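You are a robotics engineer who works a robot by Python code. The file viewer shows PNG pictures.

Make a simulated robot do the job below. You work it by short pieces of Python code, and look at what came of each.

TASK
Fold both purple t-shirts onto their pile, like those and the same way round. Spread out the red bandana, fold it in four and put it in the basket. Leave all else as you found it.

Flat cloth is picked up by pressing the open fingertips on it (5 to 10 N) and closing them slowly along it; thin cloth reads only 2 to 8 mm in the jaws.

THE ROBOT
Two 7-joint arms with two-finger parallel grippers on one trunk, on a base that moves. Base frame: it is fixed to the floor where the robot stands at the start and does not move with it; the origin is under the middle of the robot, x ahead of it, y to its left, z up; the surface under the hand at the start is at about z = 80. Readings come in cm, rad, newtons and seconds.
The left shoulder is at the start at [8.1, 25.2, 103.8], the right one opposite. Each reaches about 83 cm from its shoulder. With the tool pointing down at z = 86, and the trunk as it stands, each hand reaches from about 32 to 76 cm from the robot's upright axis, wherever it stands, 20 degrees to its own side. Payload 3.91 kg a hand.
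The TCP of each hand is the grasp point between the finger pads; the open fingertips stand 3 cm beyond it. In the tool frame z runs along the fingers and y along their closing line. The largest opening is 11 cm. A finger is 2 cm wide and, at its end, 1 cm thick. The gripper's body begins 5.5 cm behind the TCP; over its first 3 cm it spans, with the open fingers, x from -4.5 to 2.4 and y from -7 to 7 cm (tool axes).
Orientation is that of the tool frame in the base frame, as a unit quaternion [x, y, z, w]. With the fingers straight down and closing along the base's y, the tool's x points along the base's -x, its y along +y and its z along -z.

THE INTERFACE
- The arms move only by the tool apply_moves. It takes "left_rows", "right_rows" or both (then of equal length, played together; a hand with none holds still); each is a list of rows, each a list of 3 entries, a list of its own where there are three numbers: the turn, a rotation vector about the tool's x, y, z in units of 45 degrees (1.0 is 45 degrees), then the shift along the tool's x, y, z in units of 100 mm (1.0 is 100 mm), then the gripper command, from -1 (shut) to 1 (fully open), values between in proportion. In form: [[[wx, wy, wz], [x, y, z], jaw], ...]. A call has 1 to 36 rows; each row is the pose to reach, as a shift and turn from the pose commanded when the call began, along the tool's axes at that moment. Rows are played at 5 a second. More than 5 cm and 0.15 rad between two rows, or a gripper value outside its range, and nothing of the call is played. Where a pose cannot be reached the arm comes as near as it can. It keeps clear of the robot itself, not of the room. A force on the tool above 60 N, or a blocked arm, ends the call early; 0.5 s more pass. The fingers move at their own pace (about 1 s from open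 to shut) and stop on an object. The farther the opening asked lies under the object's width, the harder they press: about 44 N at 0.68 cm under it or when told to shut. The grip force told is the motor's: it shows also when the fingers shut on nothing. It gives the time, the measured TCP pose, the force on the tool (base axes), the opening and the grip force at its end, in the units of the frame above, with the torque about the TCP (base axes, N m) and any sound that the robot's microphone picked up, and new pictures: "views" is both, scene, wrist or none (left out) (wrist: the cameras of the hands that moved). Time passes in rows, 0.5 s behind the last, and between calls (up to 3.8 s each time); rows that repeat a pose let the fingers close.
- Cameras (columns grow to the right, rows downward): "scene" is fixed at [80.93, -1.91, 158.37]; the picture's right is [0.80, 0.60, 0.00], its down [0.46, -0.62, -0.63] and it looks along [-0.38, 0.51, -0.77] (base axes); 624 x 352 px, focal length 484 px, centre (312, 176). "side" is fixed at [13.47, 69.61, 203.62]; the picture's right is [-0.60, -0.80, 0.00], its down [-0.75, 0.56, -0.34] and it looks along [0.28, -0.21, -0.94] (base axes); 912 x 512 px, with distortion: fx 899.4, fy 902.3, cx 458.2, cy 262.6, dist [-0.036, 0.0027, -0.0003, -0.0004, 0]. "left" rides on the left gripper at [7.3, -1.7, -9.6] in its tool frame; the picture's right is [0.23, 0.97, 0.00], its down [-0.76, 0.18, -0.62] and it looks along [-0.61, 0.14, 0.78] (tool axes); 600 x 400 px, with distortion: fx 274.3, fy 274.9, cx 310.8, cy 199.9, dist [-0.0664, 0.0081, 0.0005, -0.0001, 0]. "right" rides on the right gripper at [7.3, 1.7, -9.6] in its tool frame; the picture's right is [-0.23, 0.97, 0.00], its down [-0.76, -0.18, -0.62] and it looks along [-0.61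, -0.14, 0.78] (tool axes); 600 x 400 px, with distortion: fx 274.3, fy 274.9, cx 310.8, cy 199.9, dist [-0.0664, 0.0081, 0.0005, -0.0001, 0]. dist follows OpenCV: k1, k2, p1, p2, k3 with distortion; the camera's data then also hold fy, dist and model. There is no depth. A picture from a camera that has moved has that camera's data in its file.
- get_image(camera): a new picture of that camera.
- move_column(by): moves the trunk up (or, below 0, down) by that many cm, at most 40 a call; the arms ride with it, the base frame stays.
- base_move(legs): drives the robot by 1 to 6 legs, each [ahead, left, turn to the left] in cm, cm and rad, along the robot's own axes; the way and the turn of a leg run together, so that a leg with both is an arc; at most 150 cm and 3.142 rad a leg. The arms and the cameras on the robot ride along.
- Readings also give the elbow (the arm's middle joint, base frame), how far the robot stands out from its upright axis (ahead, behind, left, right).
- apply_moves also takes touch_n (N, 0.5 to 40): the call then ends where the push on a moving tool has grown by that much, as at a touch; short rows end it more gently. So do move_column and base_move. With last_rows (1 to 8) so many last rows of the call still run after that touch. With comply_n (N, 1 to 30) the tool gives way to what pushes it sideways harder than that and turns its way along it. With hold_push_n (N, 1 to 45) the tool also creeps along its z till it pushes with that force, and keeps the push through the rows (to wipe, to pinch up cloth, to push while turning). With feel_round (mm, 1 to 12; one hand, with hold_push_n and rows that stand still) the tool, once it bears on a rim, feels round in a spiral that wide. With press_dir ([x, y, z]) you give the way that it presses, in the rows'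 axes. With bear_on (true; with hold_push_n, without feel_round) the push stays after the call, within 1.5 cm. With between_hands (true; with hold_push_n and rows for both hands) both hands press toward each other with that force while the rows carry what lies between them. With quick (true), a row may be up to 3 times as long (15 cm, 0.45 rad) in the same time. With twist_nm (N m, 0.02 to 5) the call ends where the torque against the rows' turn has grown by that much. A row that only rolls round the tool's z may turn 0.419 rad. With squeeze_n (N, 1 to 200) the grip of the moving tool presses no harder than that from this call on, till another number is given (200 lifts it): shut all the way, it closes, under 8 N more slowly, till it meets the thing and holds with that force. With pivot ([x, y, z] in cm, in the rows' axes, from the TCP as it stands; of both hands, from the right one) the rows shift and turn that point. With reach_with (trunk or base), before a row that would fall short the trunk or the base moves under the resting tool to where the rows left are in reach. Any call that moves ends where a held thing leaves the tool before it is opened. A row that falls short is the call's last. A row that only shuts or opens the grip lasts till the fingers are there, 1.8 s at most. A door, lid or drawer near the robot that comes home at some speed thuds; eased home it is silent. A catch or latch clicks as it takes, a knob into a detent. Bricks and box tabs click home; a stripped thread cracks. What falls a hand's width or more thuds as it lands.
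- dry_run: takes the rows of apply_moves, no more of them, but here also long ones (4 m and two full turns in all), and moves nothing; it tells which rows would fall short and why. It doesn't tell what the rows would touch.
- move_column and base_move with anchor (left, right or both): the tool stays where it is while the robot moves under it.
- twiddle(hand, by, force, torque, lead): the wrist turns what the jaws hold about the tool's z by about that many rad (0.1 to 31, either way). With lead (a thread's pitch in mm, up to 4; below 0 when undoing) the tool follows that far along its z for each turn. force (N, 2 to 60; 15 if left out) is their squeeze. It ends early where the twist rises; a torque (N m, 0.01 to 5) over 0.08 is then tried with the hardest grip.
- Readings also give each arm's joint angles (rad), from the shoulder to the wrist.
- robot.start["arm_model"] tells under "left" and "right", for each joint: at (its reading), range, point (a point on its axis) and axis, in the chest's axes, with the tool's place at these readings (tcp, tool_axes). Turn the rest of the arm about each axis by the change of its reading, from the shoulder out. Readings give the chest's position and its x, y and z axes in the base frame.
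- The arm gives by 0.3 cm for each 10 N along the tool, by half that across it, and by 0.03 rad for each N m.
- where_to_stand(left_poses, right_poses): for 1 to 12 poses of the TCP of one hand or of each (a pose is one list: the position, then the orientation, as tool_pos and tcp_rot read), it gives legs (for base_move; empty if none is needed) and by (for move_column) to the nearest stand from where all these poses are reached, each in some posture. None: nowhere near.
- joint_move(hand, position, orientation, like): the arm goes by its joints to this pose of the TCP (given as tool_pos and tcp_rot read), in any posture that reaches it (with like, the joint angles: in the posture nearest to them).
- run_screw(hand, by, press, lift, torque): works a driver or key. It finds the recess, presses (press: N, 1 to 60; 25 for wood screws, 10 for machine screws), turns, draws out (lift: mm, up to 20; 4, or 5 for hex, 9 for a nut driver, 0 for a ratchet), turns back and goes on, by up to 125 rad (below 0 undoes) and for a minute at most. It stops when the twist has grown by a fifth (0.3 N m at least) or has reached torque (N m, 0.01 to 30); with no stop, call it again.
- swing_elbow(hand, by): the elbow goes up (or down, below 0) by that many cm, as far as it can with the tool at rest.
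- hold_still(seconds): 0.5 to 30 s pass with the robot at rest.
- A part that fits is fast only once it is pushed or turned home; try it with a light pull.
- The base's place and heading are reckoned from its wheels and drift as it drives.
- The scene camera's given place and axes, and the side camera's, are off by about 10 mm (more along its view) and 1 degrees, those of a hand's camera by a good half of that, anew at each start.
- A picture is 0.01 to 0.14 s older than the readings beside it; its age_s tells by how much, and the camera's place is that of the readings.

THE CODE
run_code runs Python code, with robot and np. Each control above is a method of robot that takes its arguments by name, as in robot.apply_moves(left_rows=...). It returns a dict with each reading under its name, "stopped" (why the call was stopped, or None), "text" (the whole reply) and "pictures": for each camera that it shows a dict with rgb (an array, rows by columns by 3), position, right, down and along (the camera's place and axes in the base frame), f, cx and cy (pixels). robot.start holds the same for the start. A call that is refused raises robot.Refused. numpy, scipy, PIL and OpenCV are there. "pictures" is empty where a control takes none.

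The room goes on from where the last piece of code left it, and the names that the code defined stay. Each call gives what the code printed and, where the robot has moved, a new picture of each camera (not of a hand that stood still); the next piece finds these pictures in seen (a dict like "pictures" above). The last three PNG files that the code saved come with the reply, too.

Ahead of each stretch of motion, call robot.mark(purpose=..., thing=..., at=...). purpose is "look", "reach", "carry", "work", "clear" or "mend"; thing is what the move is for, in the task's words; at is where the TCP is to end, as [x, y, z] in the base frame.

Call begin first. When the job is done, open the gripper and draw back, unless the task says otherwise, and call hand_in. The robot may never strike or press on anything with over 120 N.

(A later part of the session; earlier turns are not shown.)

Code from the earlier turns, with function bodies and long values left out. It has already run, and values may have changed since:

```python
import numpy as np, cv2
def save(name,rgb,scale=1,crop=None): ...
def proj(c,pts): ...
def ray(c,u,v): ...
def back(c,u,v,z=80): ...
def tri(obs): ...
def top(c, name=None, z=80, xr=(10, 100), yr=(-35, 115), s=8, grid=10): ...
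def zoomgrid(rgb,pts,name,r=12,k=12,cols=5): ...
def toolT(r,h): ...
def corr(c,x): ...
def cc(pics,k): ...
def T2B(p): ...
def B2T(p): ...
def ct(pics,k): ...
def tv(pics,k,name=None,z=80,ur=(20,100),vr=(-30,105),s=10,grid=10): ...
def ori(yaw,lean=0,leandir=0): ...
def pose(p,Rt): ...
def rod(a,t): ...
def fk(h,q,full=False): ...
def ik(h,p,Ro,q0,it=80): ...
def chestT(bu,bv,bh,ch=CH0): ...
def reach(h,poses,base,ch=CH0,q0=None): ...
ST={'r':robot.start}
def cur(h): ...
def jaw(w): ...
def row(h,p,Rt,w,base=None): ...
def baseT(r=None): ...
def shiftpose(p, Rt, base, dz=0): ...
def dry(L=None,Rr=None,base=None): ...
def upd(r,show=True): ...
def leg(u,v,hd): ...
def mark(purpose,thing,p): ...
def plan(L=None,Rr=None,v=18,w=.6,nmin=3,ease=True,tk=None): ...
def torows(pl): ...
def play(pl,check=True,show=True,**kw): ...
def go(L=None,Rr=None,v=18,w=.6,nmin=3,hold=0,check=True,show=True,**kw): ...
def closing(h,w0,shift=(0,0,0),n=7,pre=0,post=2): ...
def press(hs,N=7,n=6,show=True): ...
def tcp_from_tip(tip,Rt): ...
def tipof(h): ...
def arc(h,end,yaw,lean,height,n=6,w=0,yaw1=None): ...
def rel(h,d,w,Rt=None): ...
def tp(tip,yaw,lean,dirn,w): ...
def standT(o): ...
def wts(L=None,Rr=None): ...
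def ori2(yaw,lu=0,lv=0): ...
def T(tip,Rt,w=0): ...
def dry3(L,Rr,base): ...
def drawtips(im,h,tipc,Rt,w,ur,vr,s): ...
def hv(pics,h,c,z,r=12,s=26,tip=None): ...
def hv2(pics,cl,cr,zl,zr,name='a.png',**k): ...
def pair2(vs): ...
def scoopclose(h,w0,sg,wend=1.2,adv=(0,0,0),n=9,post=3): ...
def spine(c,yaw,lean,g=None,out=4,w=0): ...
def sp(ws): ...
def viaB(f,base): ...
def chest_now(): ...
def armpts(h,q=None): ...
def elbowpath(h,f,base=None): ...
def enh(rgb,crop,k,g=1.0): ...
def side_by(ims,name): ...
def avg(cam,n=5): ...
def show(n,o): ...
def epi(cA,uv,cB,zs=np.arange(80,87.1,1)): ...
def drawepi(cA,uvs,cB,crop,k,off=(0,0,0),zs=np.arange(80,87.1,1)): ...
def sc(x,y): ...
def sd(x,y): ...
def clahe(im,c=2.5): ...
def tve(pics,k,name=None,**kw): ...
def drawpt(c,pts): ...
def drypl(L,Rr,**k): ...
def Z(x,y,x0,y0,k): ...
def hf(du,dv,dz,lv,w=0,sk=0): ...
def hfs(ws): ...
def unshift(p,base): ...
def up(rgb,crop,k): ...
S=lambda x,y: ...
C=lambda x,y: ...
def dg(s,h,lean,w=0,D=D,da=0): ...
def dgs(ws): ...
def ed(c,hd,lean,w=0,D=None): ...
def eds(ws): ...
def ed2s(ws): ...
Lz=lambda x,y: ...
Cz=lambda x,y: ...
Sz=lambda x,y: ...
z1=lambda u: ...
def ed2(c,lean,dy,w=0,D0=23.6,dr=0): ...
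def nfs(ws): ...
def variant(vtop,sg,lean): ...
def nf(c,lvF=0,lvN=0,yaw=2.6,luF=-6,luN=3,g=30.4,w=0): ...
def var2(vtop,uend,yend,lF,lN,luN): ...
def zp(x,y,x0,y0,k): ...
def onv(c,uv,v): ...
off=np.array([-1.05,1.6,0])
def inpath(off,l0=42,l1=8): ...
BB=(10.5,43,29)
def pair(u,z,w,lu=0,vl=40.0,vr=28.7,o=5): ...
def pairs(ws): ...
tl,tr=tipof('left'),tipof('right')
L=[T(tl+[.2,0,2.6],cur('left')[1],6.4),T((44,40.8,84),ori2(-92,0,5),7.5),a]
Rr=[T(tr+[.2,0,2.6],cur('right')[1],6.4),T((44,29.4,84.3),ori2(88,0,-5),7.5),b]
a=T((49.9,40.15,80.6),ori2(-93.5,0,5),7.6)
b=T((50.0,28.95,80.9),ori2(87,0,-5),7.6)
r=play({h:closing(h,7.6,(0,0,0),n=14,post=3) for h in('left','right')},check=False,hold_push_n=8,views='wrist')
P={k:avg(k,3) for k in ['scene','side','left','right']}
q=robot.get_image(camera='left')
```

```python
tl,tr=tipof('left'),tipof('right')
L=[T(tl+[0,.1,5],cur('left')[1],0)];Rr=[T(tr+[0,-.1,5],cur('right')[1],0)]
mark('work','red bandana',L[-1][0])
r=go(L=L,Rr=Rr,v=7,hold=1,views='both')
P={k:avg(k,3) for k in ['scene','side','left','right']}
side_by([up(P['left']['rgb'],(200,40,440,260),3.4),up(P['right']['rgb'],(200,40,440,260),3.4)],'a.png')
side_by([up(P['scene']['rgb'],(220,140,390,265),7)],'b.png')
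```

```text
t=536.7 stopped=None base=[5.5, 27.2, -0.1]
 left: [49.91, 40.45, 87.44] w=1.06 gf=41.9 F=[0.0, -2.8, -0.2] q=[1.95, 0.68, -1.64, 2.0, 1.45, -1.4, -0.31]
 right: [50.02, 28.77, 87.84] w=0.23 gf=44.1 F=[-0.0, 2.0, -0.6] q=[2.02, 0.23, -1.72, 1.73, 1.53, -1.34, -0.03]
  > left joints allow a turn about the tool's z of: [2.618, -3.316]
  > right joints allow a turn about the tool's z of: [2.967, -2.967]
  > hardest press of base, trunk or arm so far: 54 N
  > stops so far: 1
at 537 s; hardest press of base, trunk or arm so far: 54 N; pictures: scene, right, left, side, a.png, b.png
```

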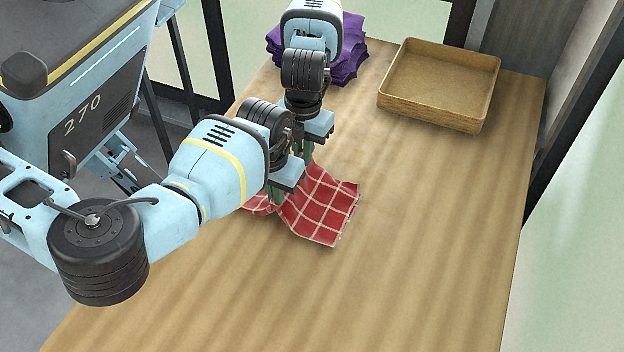

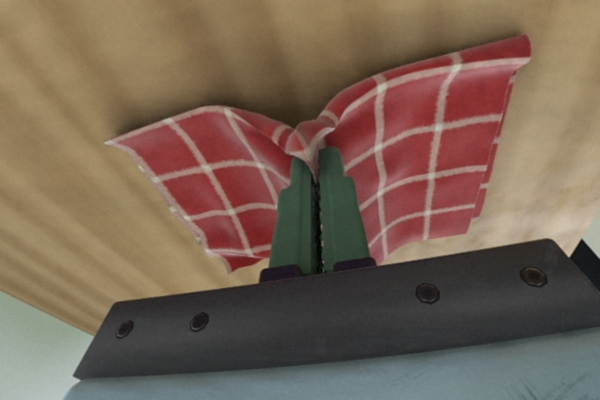

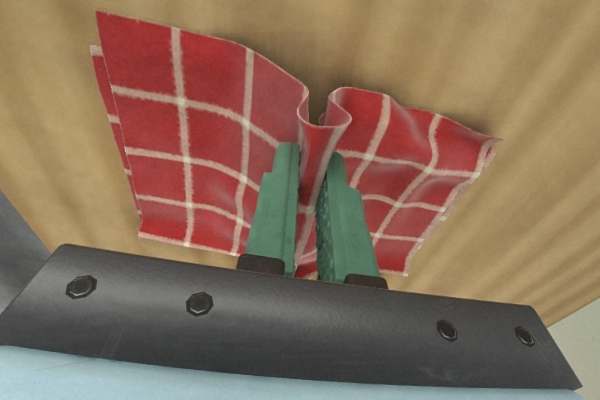

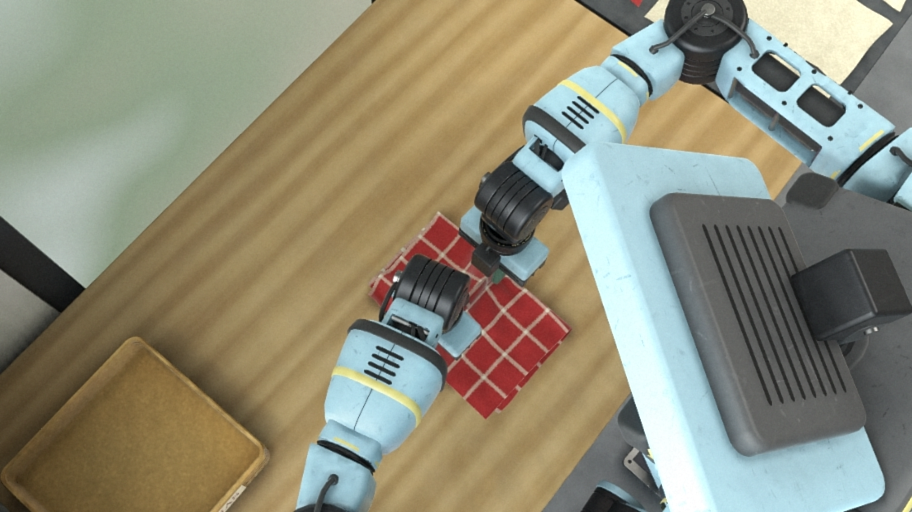

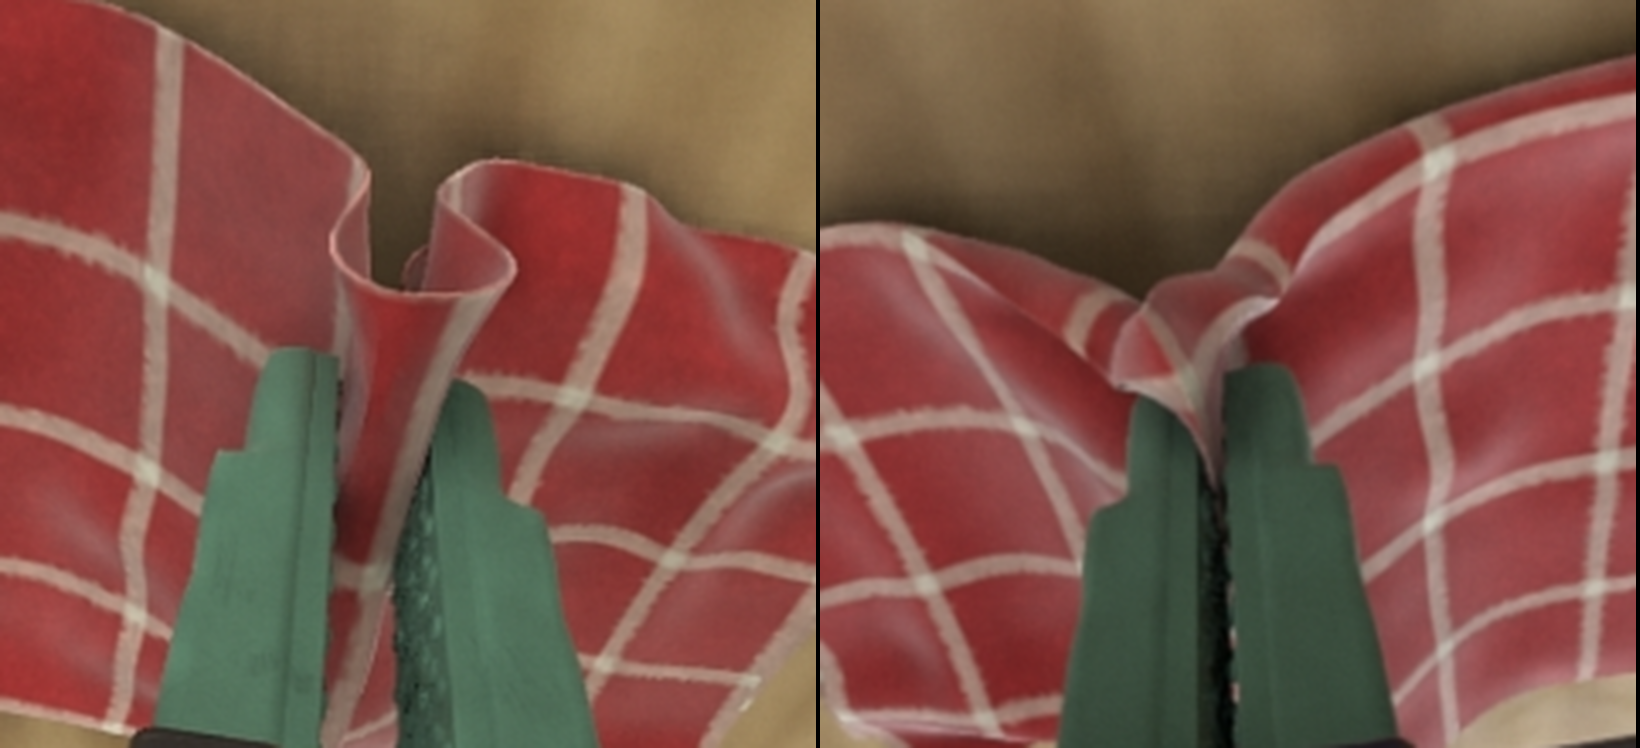

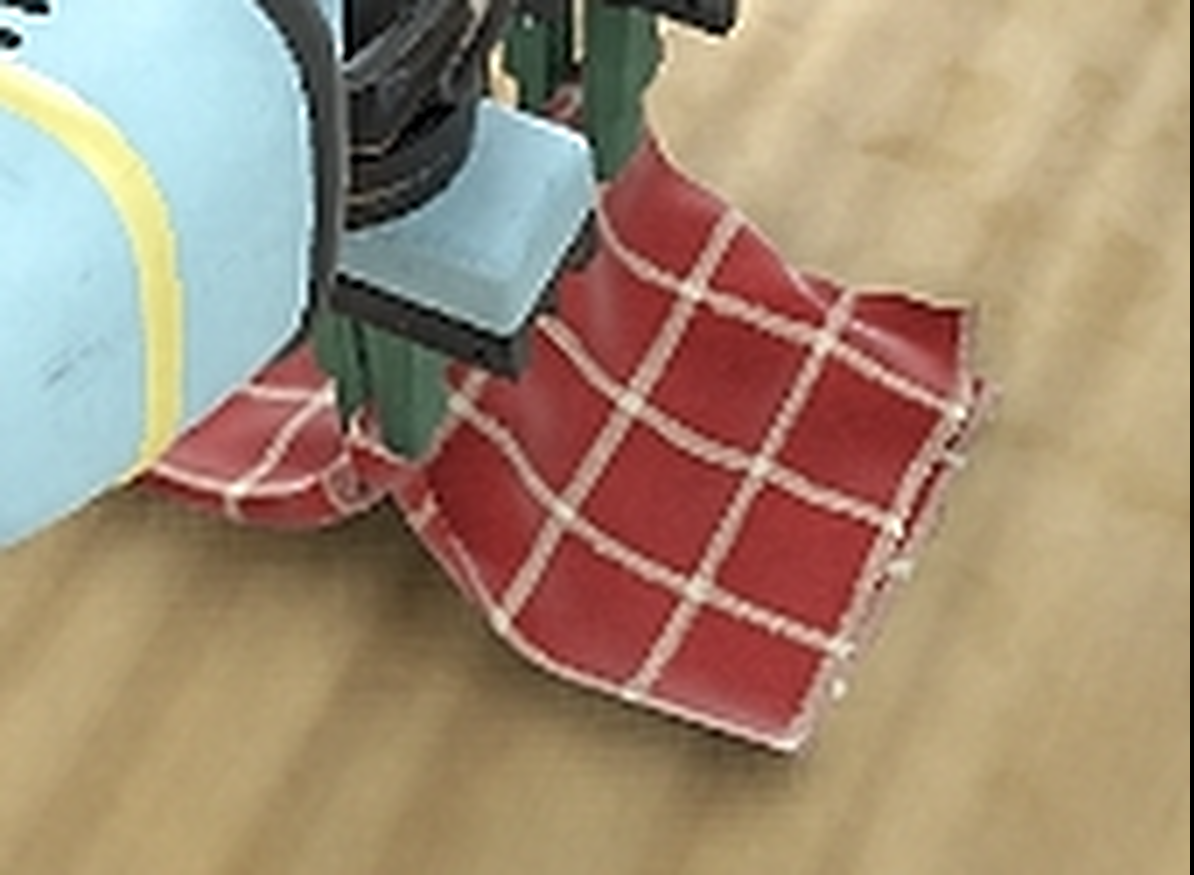

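```python
gap=10.85
def inpath(off,l0=43,l1=14):
    vc=77.15;mk=lambda p,l:dict(c=np.array(p)+off,yaw=0,lean=l,out=5)
    return [mk([77.5,vc,102.5],l0),mk([78.8,vc,96.5],l0),mk([77.6,vc,94],l0-3),mk([71.3,vc,88],(l0+l1)/2),mk([65,vc,81.8],l1),mk([64,vc,90],l1)]
L,Rr=sp(inpath(off));print(dry3(L,Rr,BB)[:200]);e=elbowpath('left',viaB(L,BB));print([unshift(a[0],BB).round(0).tolist() for a in e])
cL,cR=viaB(L[:1],BB),viaB(Rr[:1],BB)
cc_=(cL[0][0]+cR[0][0])/2;print('carry tcp',cc_)
l1_,r1_=sp([dict(c=(50.2,34.6,90),yaw=-1,lean=0,out=5),dict(c=(52,34.6,96.5),yaw=-3,lean=4,out=5),dict(c=(64,31.5,101.5),yaw=-14,lean=21,out=5)])
print(dry3(l1_+cL,r1_+cR,None)[:300])
```

```text
every row is in reach
[[31.0, 87.0, 114.0], [32.0, 86.0, 111.0], [31.0, 87.0, 110.0], [29.0, 90.0, 109.0], [28.0, 90.0, 107.0], [27.0, 92.0, 111.0]]
carry tcp [ 78.7735472   27.29838514 104.68571204]
every row is in reach
at 537 s; hardest press of base, trunk or arm so far: 54 N; pictures: scene, side
```

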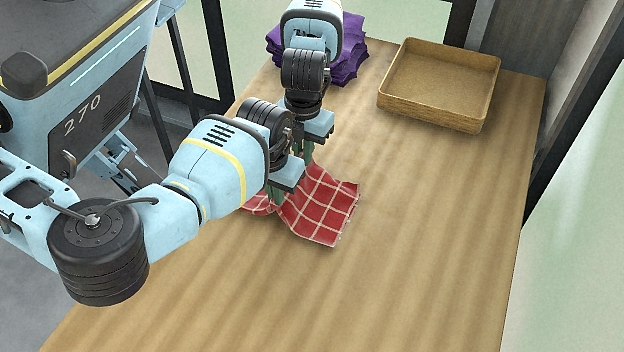

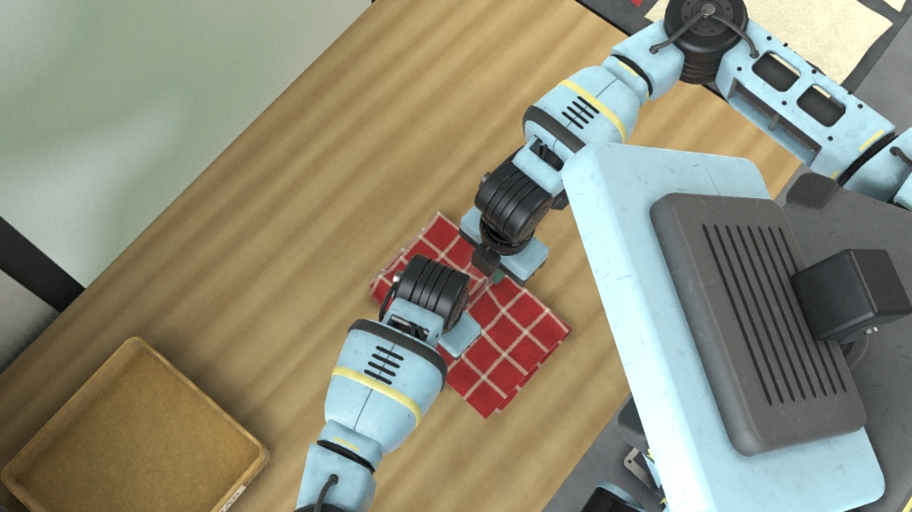

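```python
mark('carry','red bandana',cL[0][0])
r=go(L=l1_+cL,Rr=r1_+cR,v=14,w=.45,hold=2,views='both')
P={k:avg(k,3) for k in ['scene','side','left','right']}
side_by([up(P['left']['rgb'],(100,0,500,280),2),up(P['right']['rgb'],(100,0,500,280),2)],'a.png')
```

```text
t=540.6 stopped=None base=[5.5, 27.2, -0.1]
 left: [81.56, 32.31, 104.43] w=0.82 gf=40.8 F=[0.1, -1.4, -0.1] q=[2.06, 0.2, -1.36, 0.86, 1.43, -0.98, -1.46]
 right: [75.87, 22.19, 104.85] w=0.23 gf=43.2 F=[0.0, -0.3, -0.8] q=[2.29, 0.05, -1.81, 1.08, 1.13, -1.38, 0.0]
  > left joints allow a turn about the tool's z of: [1.396, -4.538]
  > right joints allow a turn about the tool's z of: [3.665, -2.967]
  > hardest press of base, trunk or arm so far: 54 N
  > stops so far: 1
at 542 s; hardest press of base, trunk or arm so far: 54 N; pictures: scene, right, left, side, a.png
```

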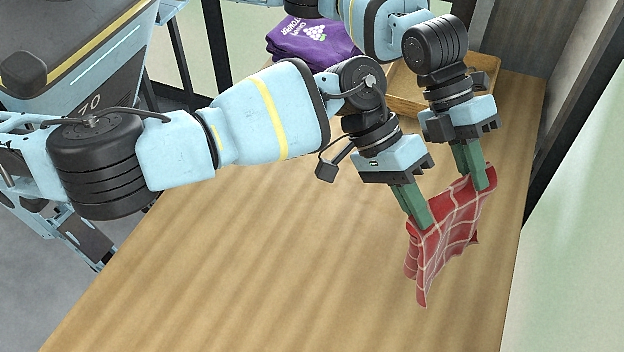

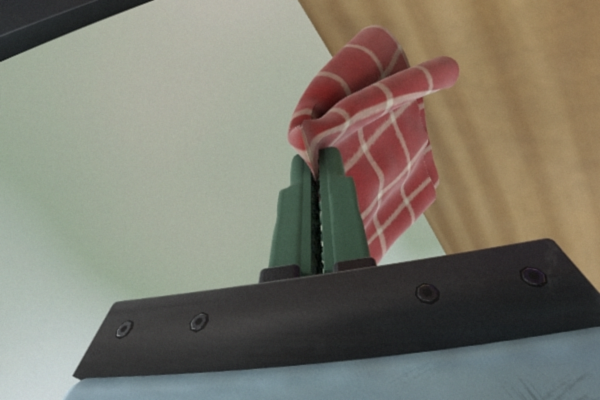

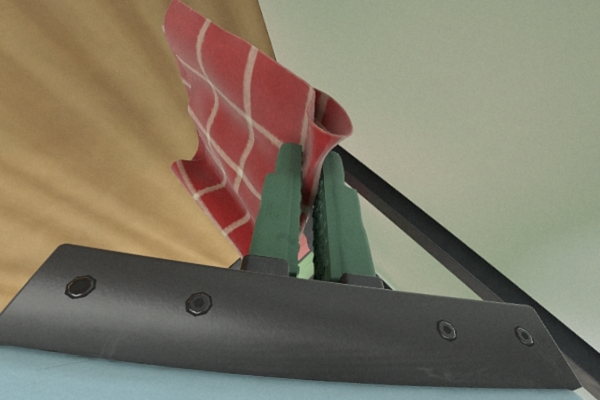

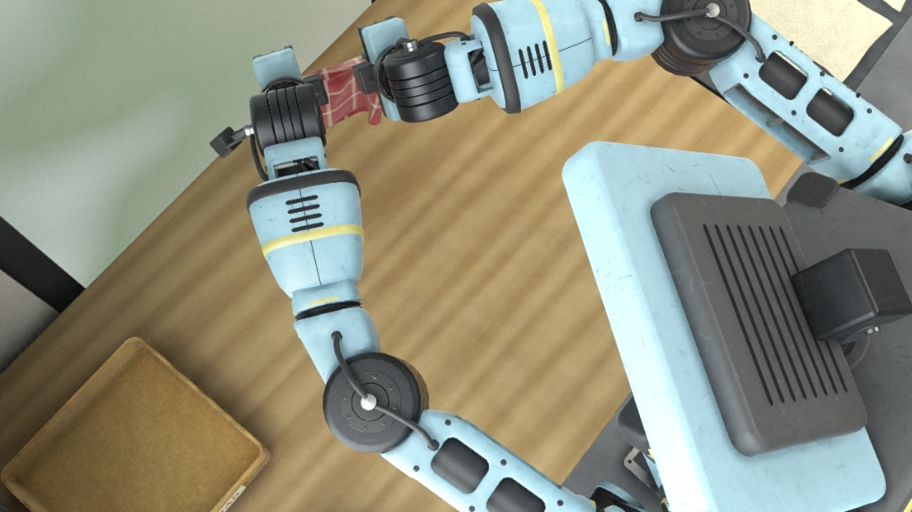

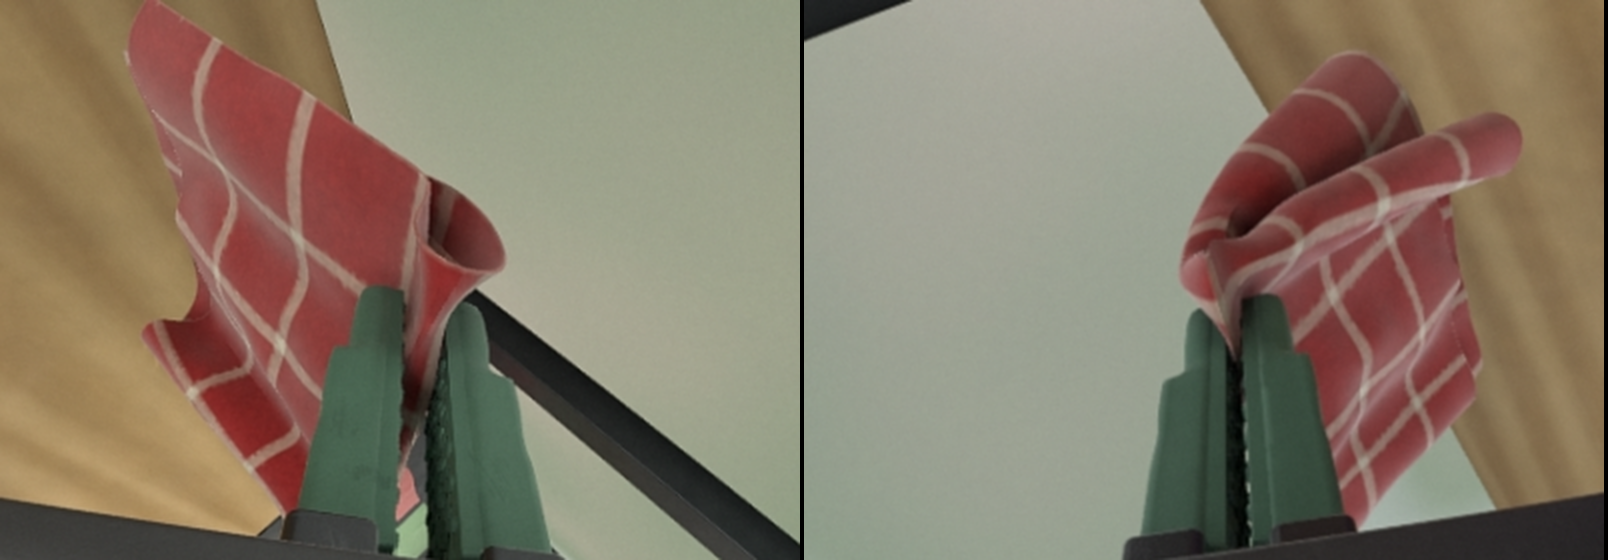

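```python
P={k:avg(k,5) for k in ['scene','side','left','right']}
side_by([up(P['scene']['rgb'],(385,150,515,320),6),up(P['side']['rgb'],(295,40,405,140),7)],'a.png')
cs,cd,cl,cr=[ct(P,k) for k in('scene','side','left','right')]
print(tipof('left'),tipof('right'))
print('near-right bottom',tri([(cl,173,163),(cr,455,62)]))
print('near-left bottom',tri([(cl,176,0),(cr,437,185)]))
print('far-right bottom',tri([(cs,424,307),(cr,375,27)]))
```

```text
[ 83.20763297  31.07504916 102.24688966] [ 77.78764289  21.41301709 102.67425336]
near-right bottom (array([77.02380763, 22.59489224, 87.00576868]), [np.float64(0.2563943928810934), np.float64(0.2563943928811013)])
near-left bottom (array([84.87644679, 34.10738341, 86.56709107]), [np.float64(0.19150431537929932), np.float64(0.19150431537930843)])
far-right bottom (array([82.37816725, 16.57428594, 86.53856052]), [np.float64(0.08359229413935802), np.float64(0.08359229413937178)])
at 542 s; hardest press of base, trunk or arm so far: 54 N; pictures: a.png
```

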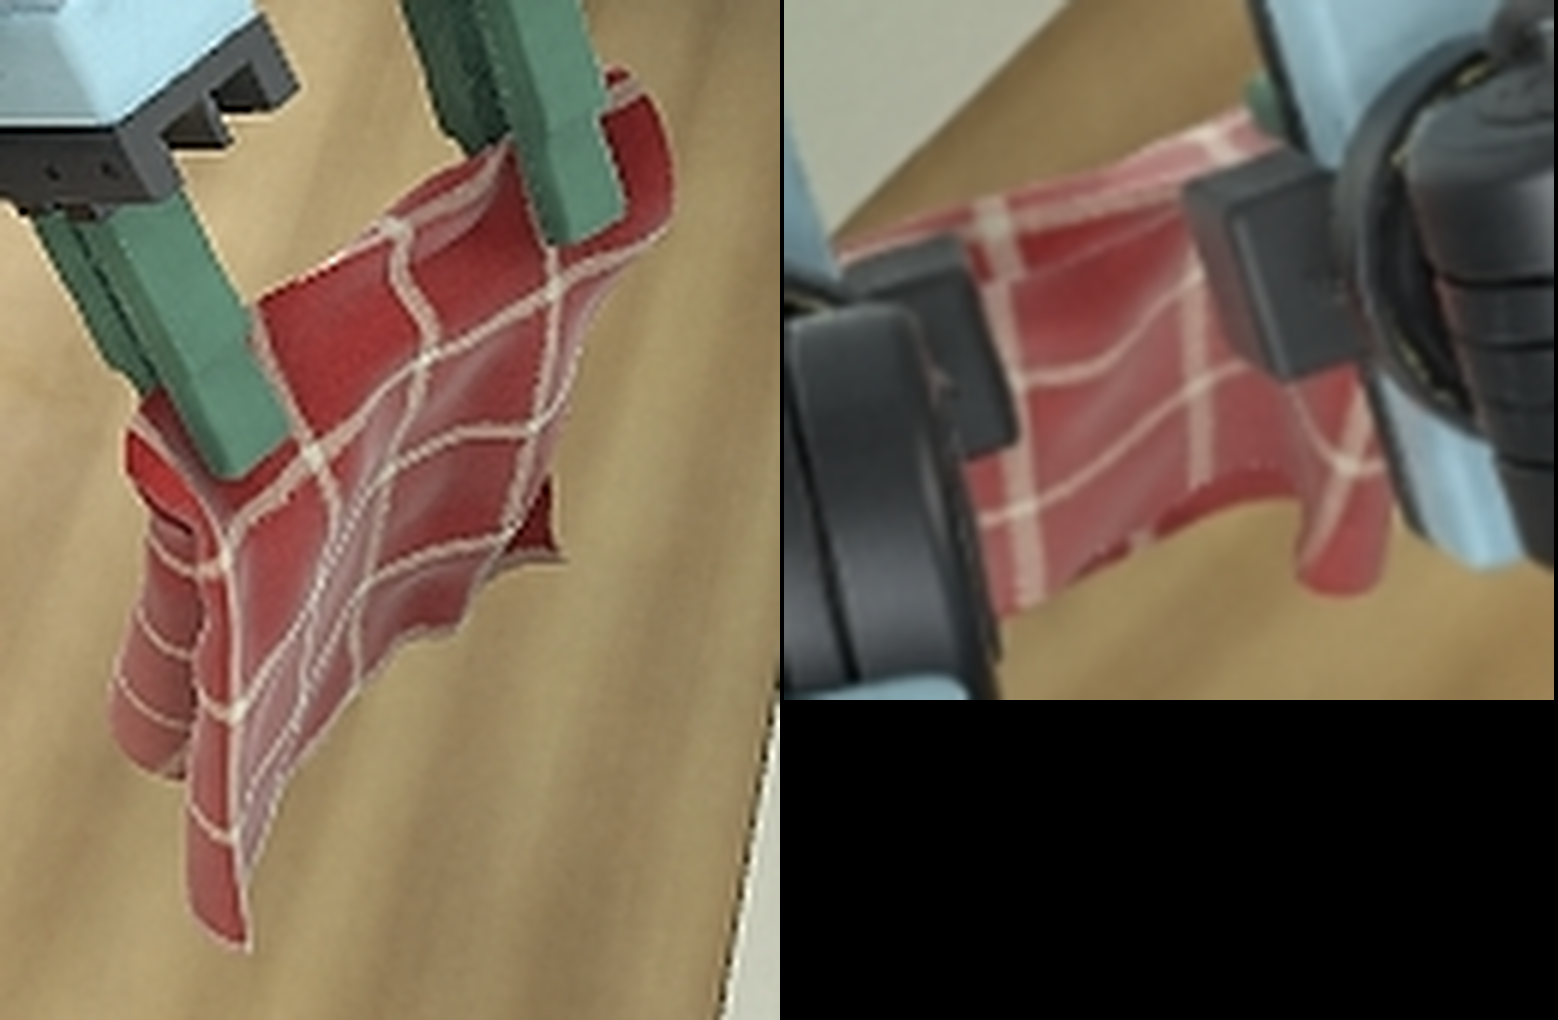

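```python
print(B2T(np.array(ST['r']['left_elbow'])),unshift(B2T(np.array(ST['r']['left_elbow'])),BB))
mark('carry','red bandana',L[0][0])
r=robot.base_move(legs=[leg(*BB)]);upd(r)
print(B2T(np.array(r['left_elbow'])),tipof('left'),tipof('right'))
P={k:avg(k,4) for k in ['scene','side','left','right']}
side_by([up(P['scene']['rgb'],(360,0,540,150),6)],'a.png')
```

```text
[ 45.1615347   56.10012374 113.69      ] [ 31.0416689   87.55628394 113.69      ]
t=544.3 stopped=None base=[10.6, 43.0, 29.8]
 left: [73.98, 85.74, 104.52] w=0.82 gf=41.0 F=[0.8, -1.6, -0.2] q=[2.06, 0.2, -1.36, 0.86, 1.43, -0.98, -1.46]
 right: [74.16, 74.1, 104.87] w=0.23 gf=43.9 F=[0.2, 0.1, -0.6] q=[2.29, 0.05, -1.81, 1.08, 1.13, -1.38, 0.01]
  > hardest press of base, trunk or arm so far: 54 N
  > stops so far: 1
[ 30.55426441  88.18245305 113.67      ] [ 76.02098142  85.49385606 102.33409678] [ 76.20544177  74.38949533 102.69342625]
at 545 s; hardest press of base, trunk or arm so far: 54 N; pictures: scene, right, left, side, a.png
```

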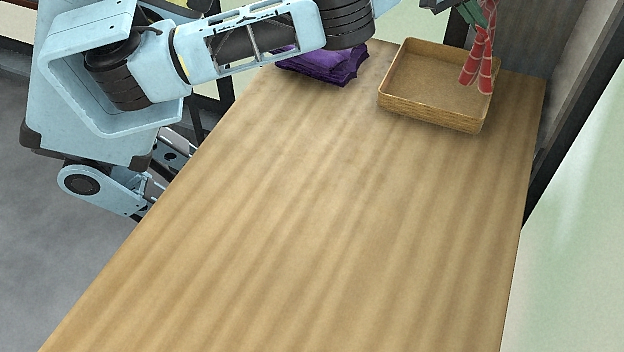

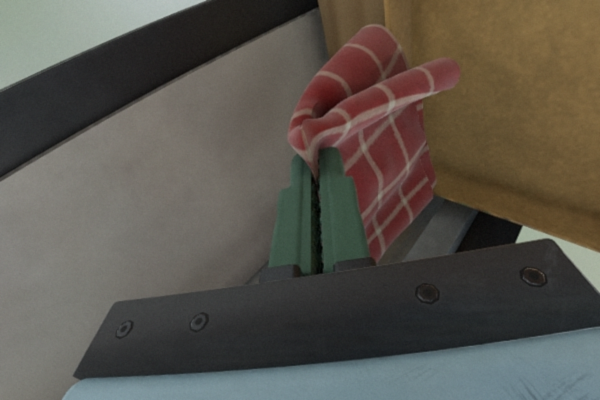

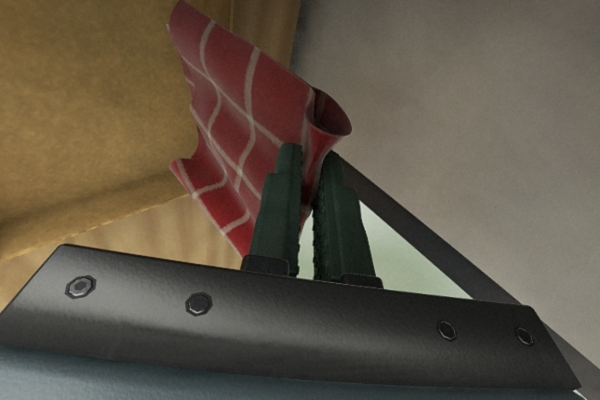

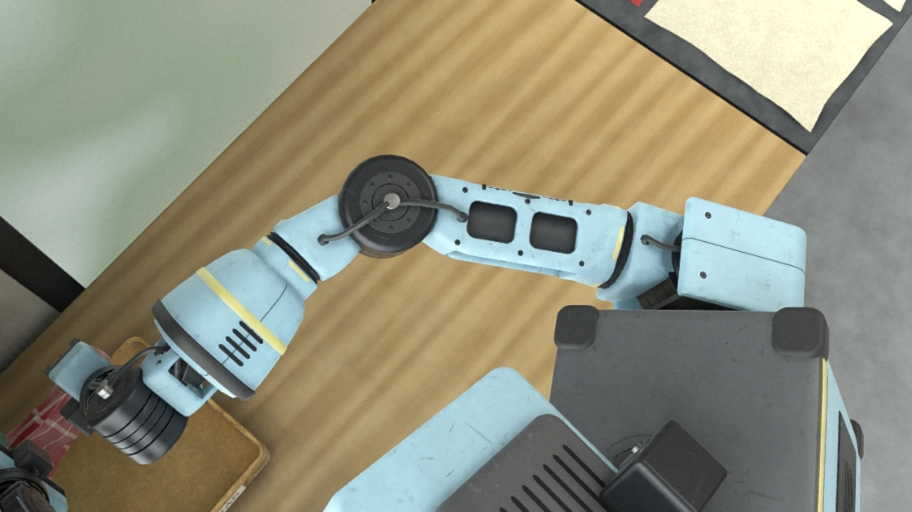

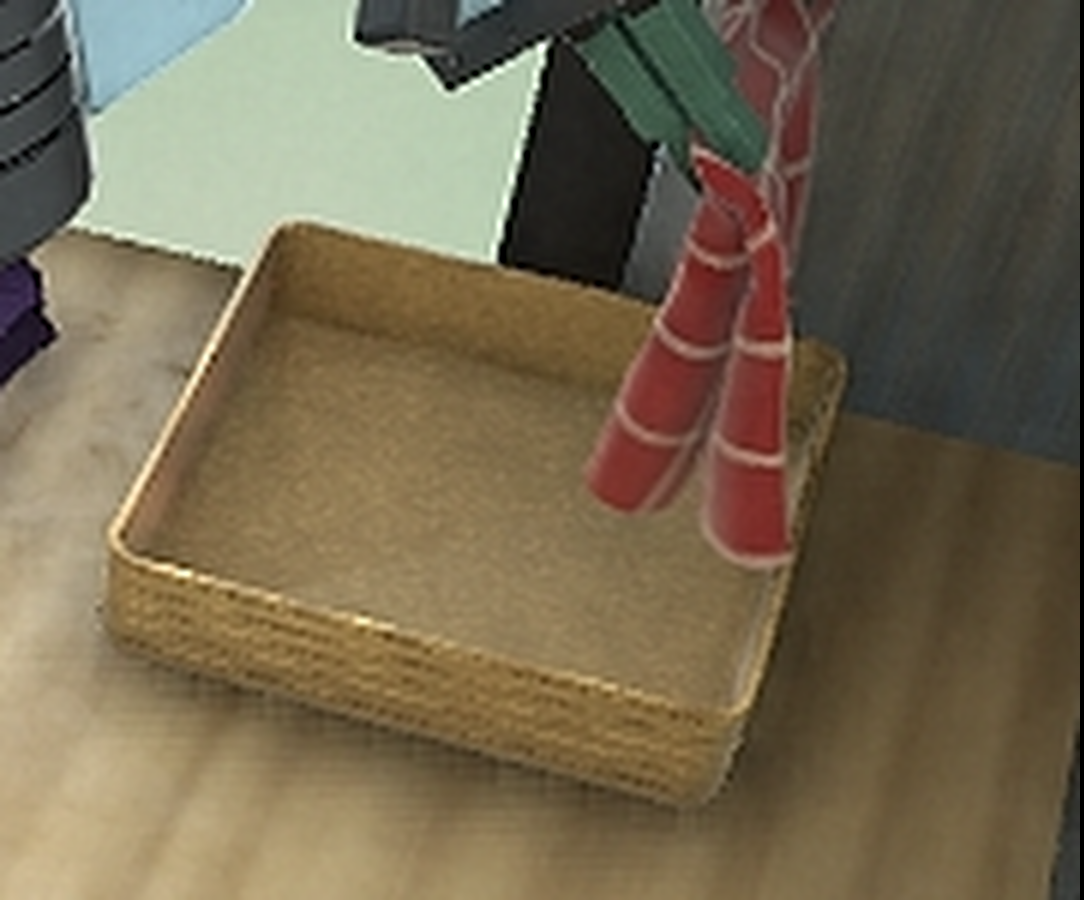

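```python
ims=[tve(P,k,z=84.7,ur=(54,92),vr=(60,98),s=18,grid=2) for k in('left','right')]
side_by(ims,'a.png')
side_by([enh(P['left']['rgb'],(0,0,340,300),2.6),enh(P['right']['rgb'],(280,0,600,300),2.6)],'b.png')
cs,cd,cl,cr=[ct(P,k) for k in('scene','side','left','right')]
print('near-right bottom',tri([(cl,173,163),(cr,455,62)]))
print('near-left bottom',tri([(cl,180,0),(cr,437,185)]))
for nm,p in [('rt',tipof('right')),('lt',tipof('left'))]:
    print(nm,p,(proj(cs,p)-[360,0]+.5)*6,proj(cd,p))
```

```text
near-right bottom (array([74.92883757, 75.09192746, 87.12629825]), [np.float64(0.2610487219476273), np.float64(0.2610487219476112)])
near-left bottom (array([76.10930749, 88.9796406 , 86.70311492]), [np.float64(0.3085800814913349), np.float64(0.3085800814913459)])
rt [ 76.20544177  74.38949533 102.69342625] [727.7896619  123.24539793] [ 69.11993277 385.35320483]
lt [ 76.02098142  85.49385606 102.33409678] [776.42492959 -25.07859685] [ -2.63278184 463.38059571]
at 545 s; hardest press of base, trunk or arm so far: 54 N; pictures: a.png, b.png
```

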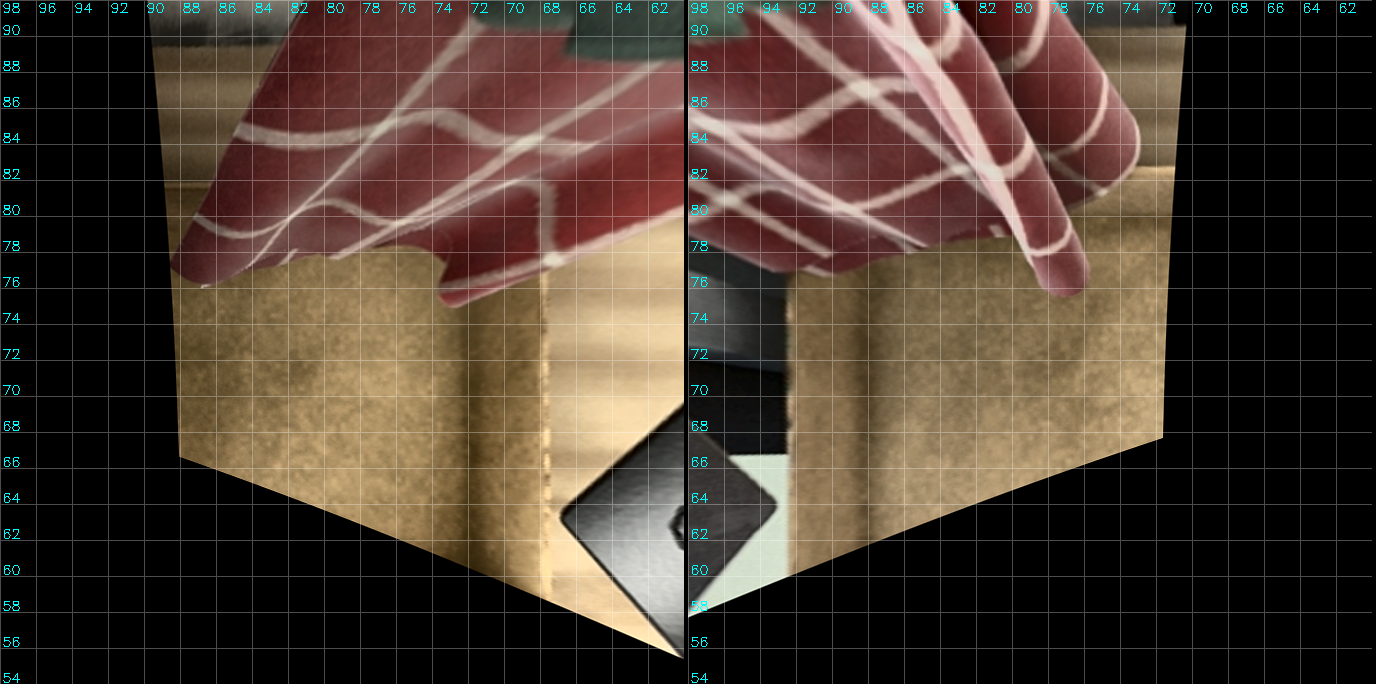

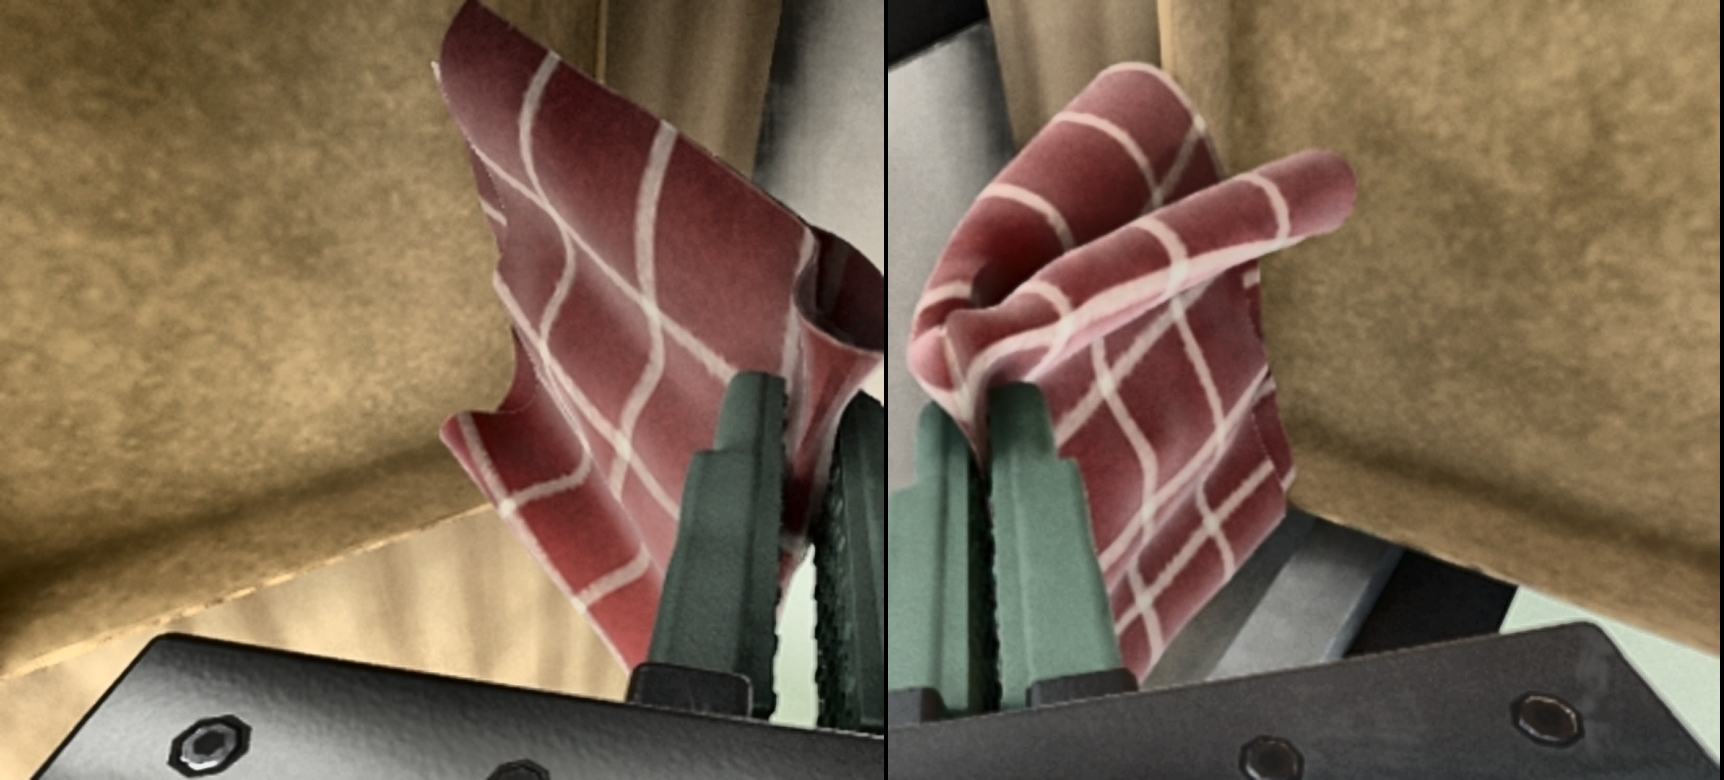

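```python
gap=10.85
mk=lambda p,l:dict(c=np.array(p),yaw=0,lean=l,out=5)
ws=[mk([76.0,79.2,99.8],42),mk([76.8,78.7,96.6],40),mk([75.2,79.0,93.8],37),mk([69.8,79.5,88.2],28),mk([63.7,79.4,81.9],19)]
L,Rr=sp(ws)
print(dry3(L,Rr,None)[:200]);e=elbowpath('left',L);print(e)
assert max(a[0][1] for a in e)<93
pl=plan(L,Rr,tk=[0,.6,1.2,1.9,3.1,4.6])
mark('carry','red bandana',L[-1][0])
r=play(pl,views='both');print(B2T(np.array(r['left_elbow'])))
P={k:avg(k,4) for k in ['scene','side','left','right']}
side_by([up(P['scene']['rgb'],(360,0,540,150),6),up(P['side']['rgb'],(0,320,290,512),3)],'a.png')
side_by([enh(P['left']['rgb'],(100,0,600,300),1.8),enh(P['right']['rgb'],(0,0,500,300),1.8)],'b.png')
```

```text
every row is in reach
[([31.0, 88.0, 113.0], 0.0), ([32.0, 86.0, 111.0], 0.0), ([31.0, 87.0, 110.0], 0.0), ([29.0, 90.0, 108.0], 0.0), ([26.0, 92.0, 106.0], 0.0)]
t=550.4 stopped=None base=[10.6, 43.0, 29.8]
 left: [62.73, 85.14, 84.56] w=0.82 gf=41.8 F=[0.6, -1.1, 0.4] q=[1.83, 0.37, -1.52, 1.15, 1.4, -1.13, -1.32]
 right: [62.78, 73.79, 84.93] w=0.23 gf=44.3 F=[0.4, -0.2, 1.7] q=[1.98, 0.06, -1.79, 1.22, 1.23, -1.31, 0.19]
  > left joints allow a turn about the tool's z of: [1.571, -4.363]
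  > right joints allow a turn about the tool's z of: [3.491, -3.142]
  > hardest press of base, trunk or arm so far: 54 N
  > stops so far: 1
[ 26.41680001  91.85690381 106.22      ]
at 550 s; hardest press of base, trunk or arm so far: 54 N; pictures: scene, right, left, side, a.png, b.png
```

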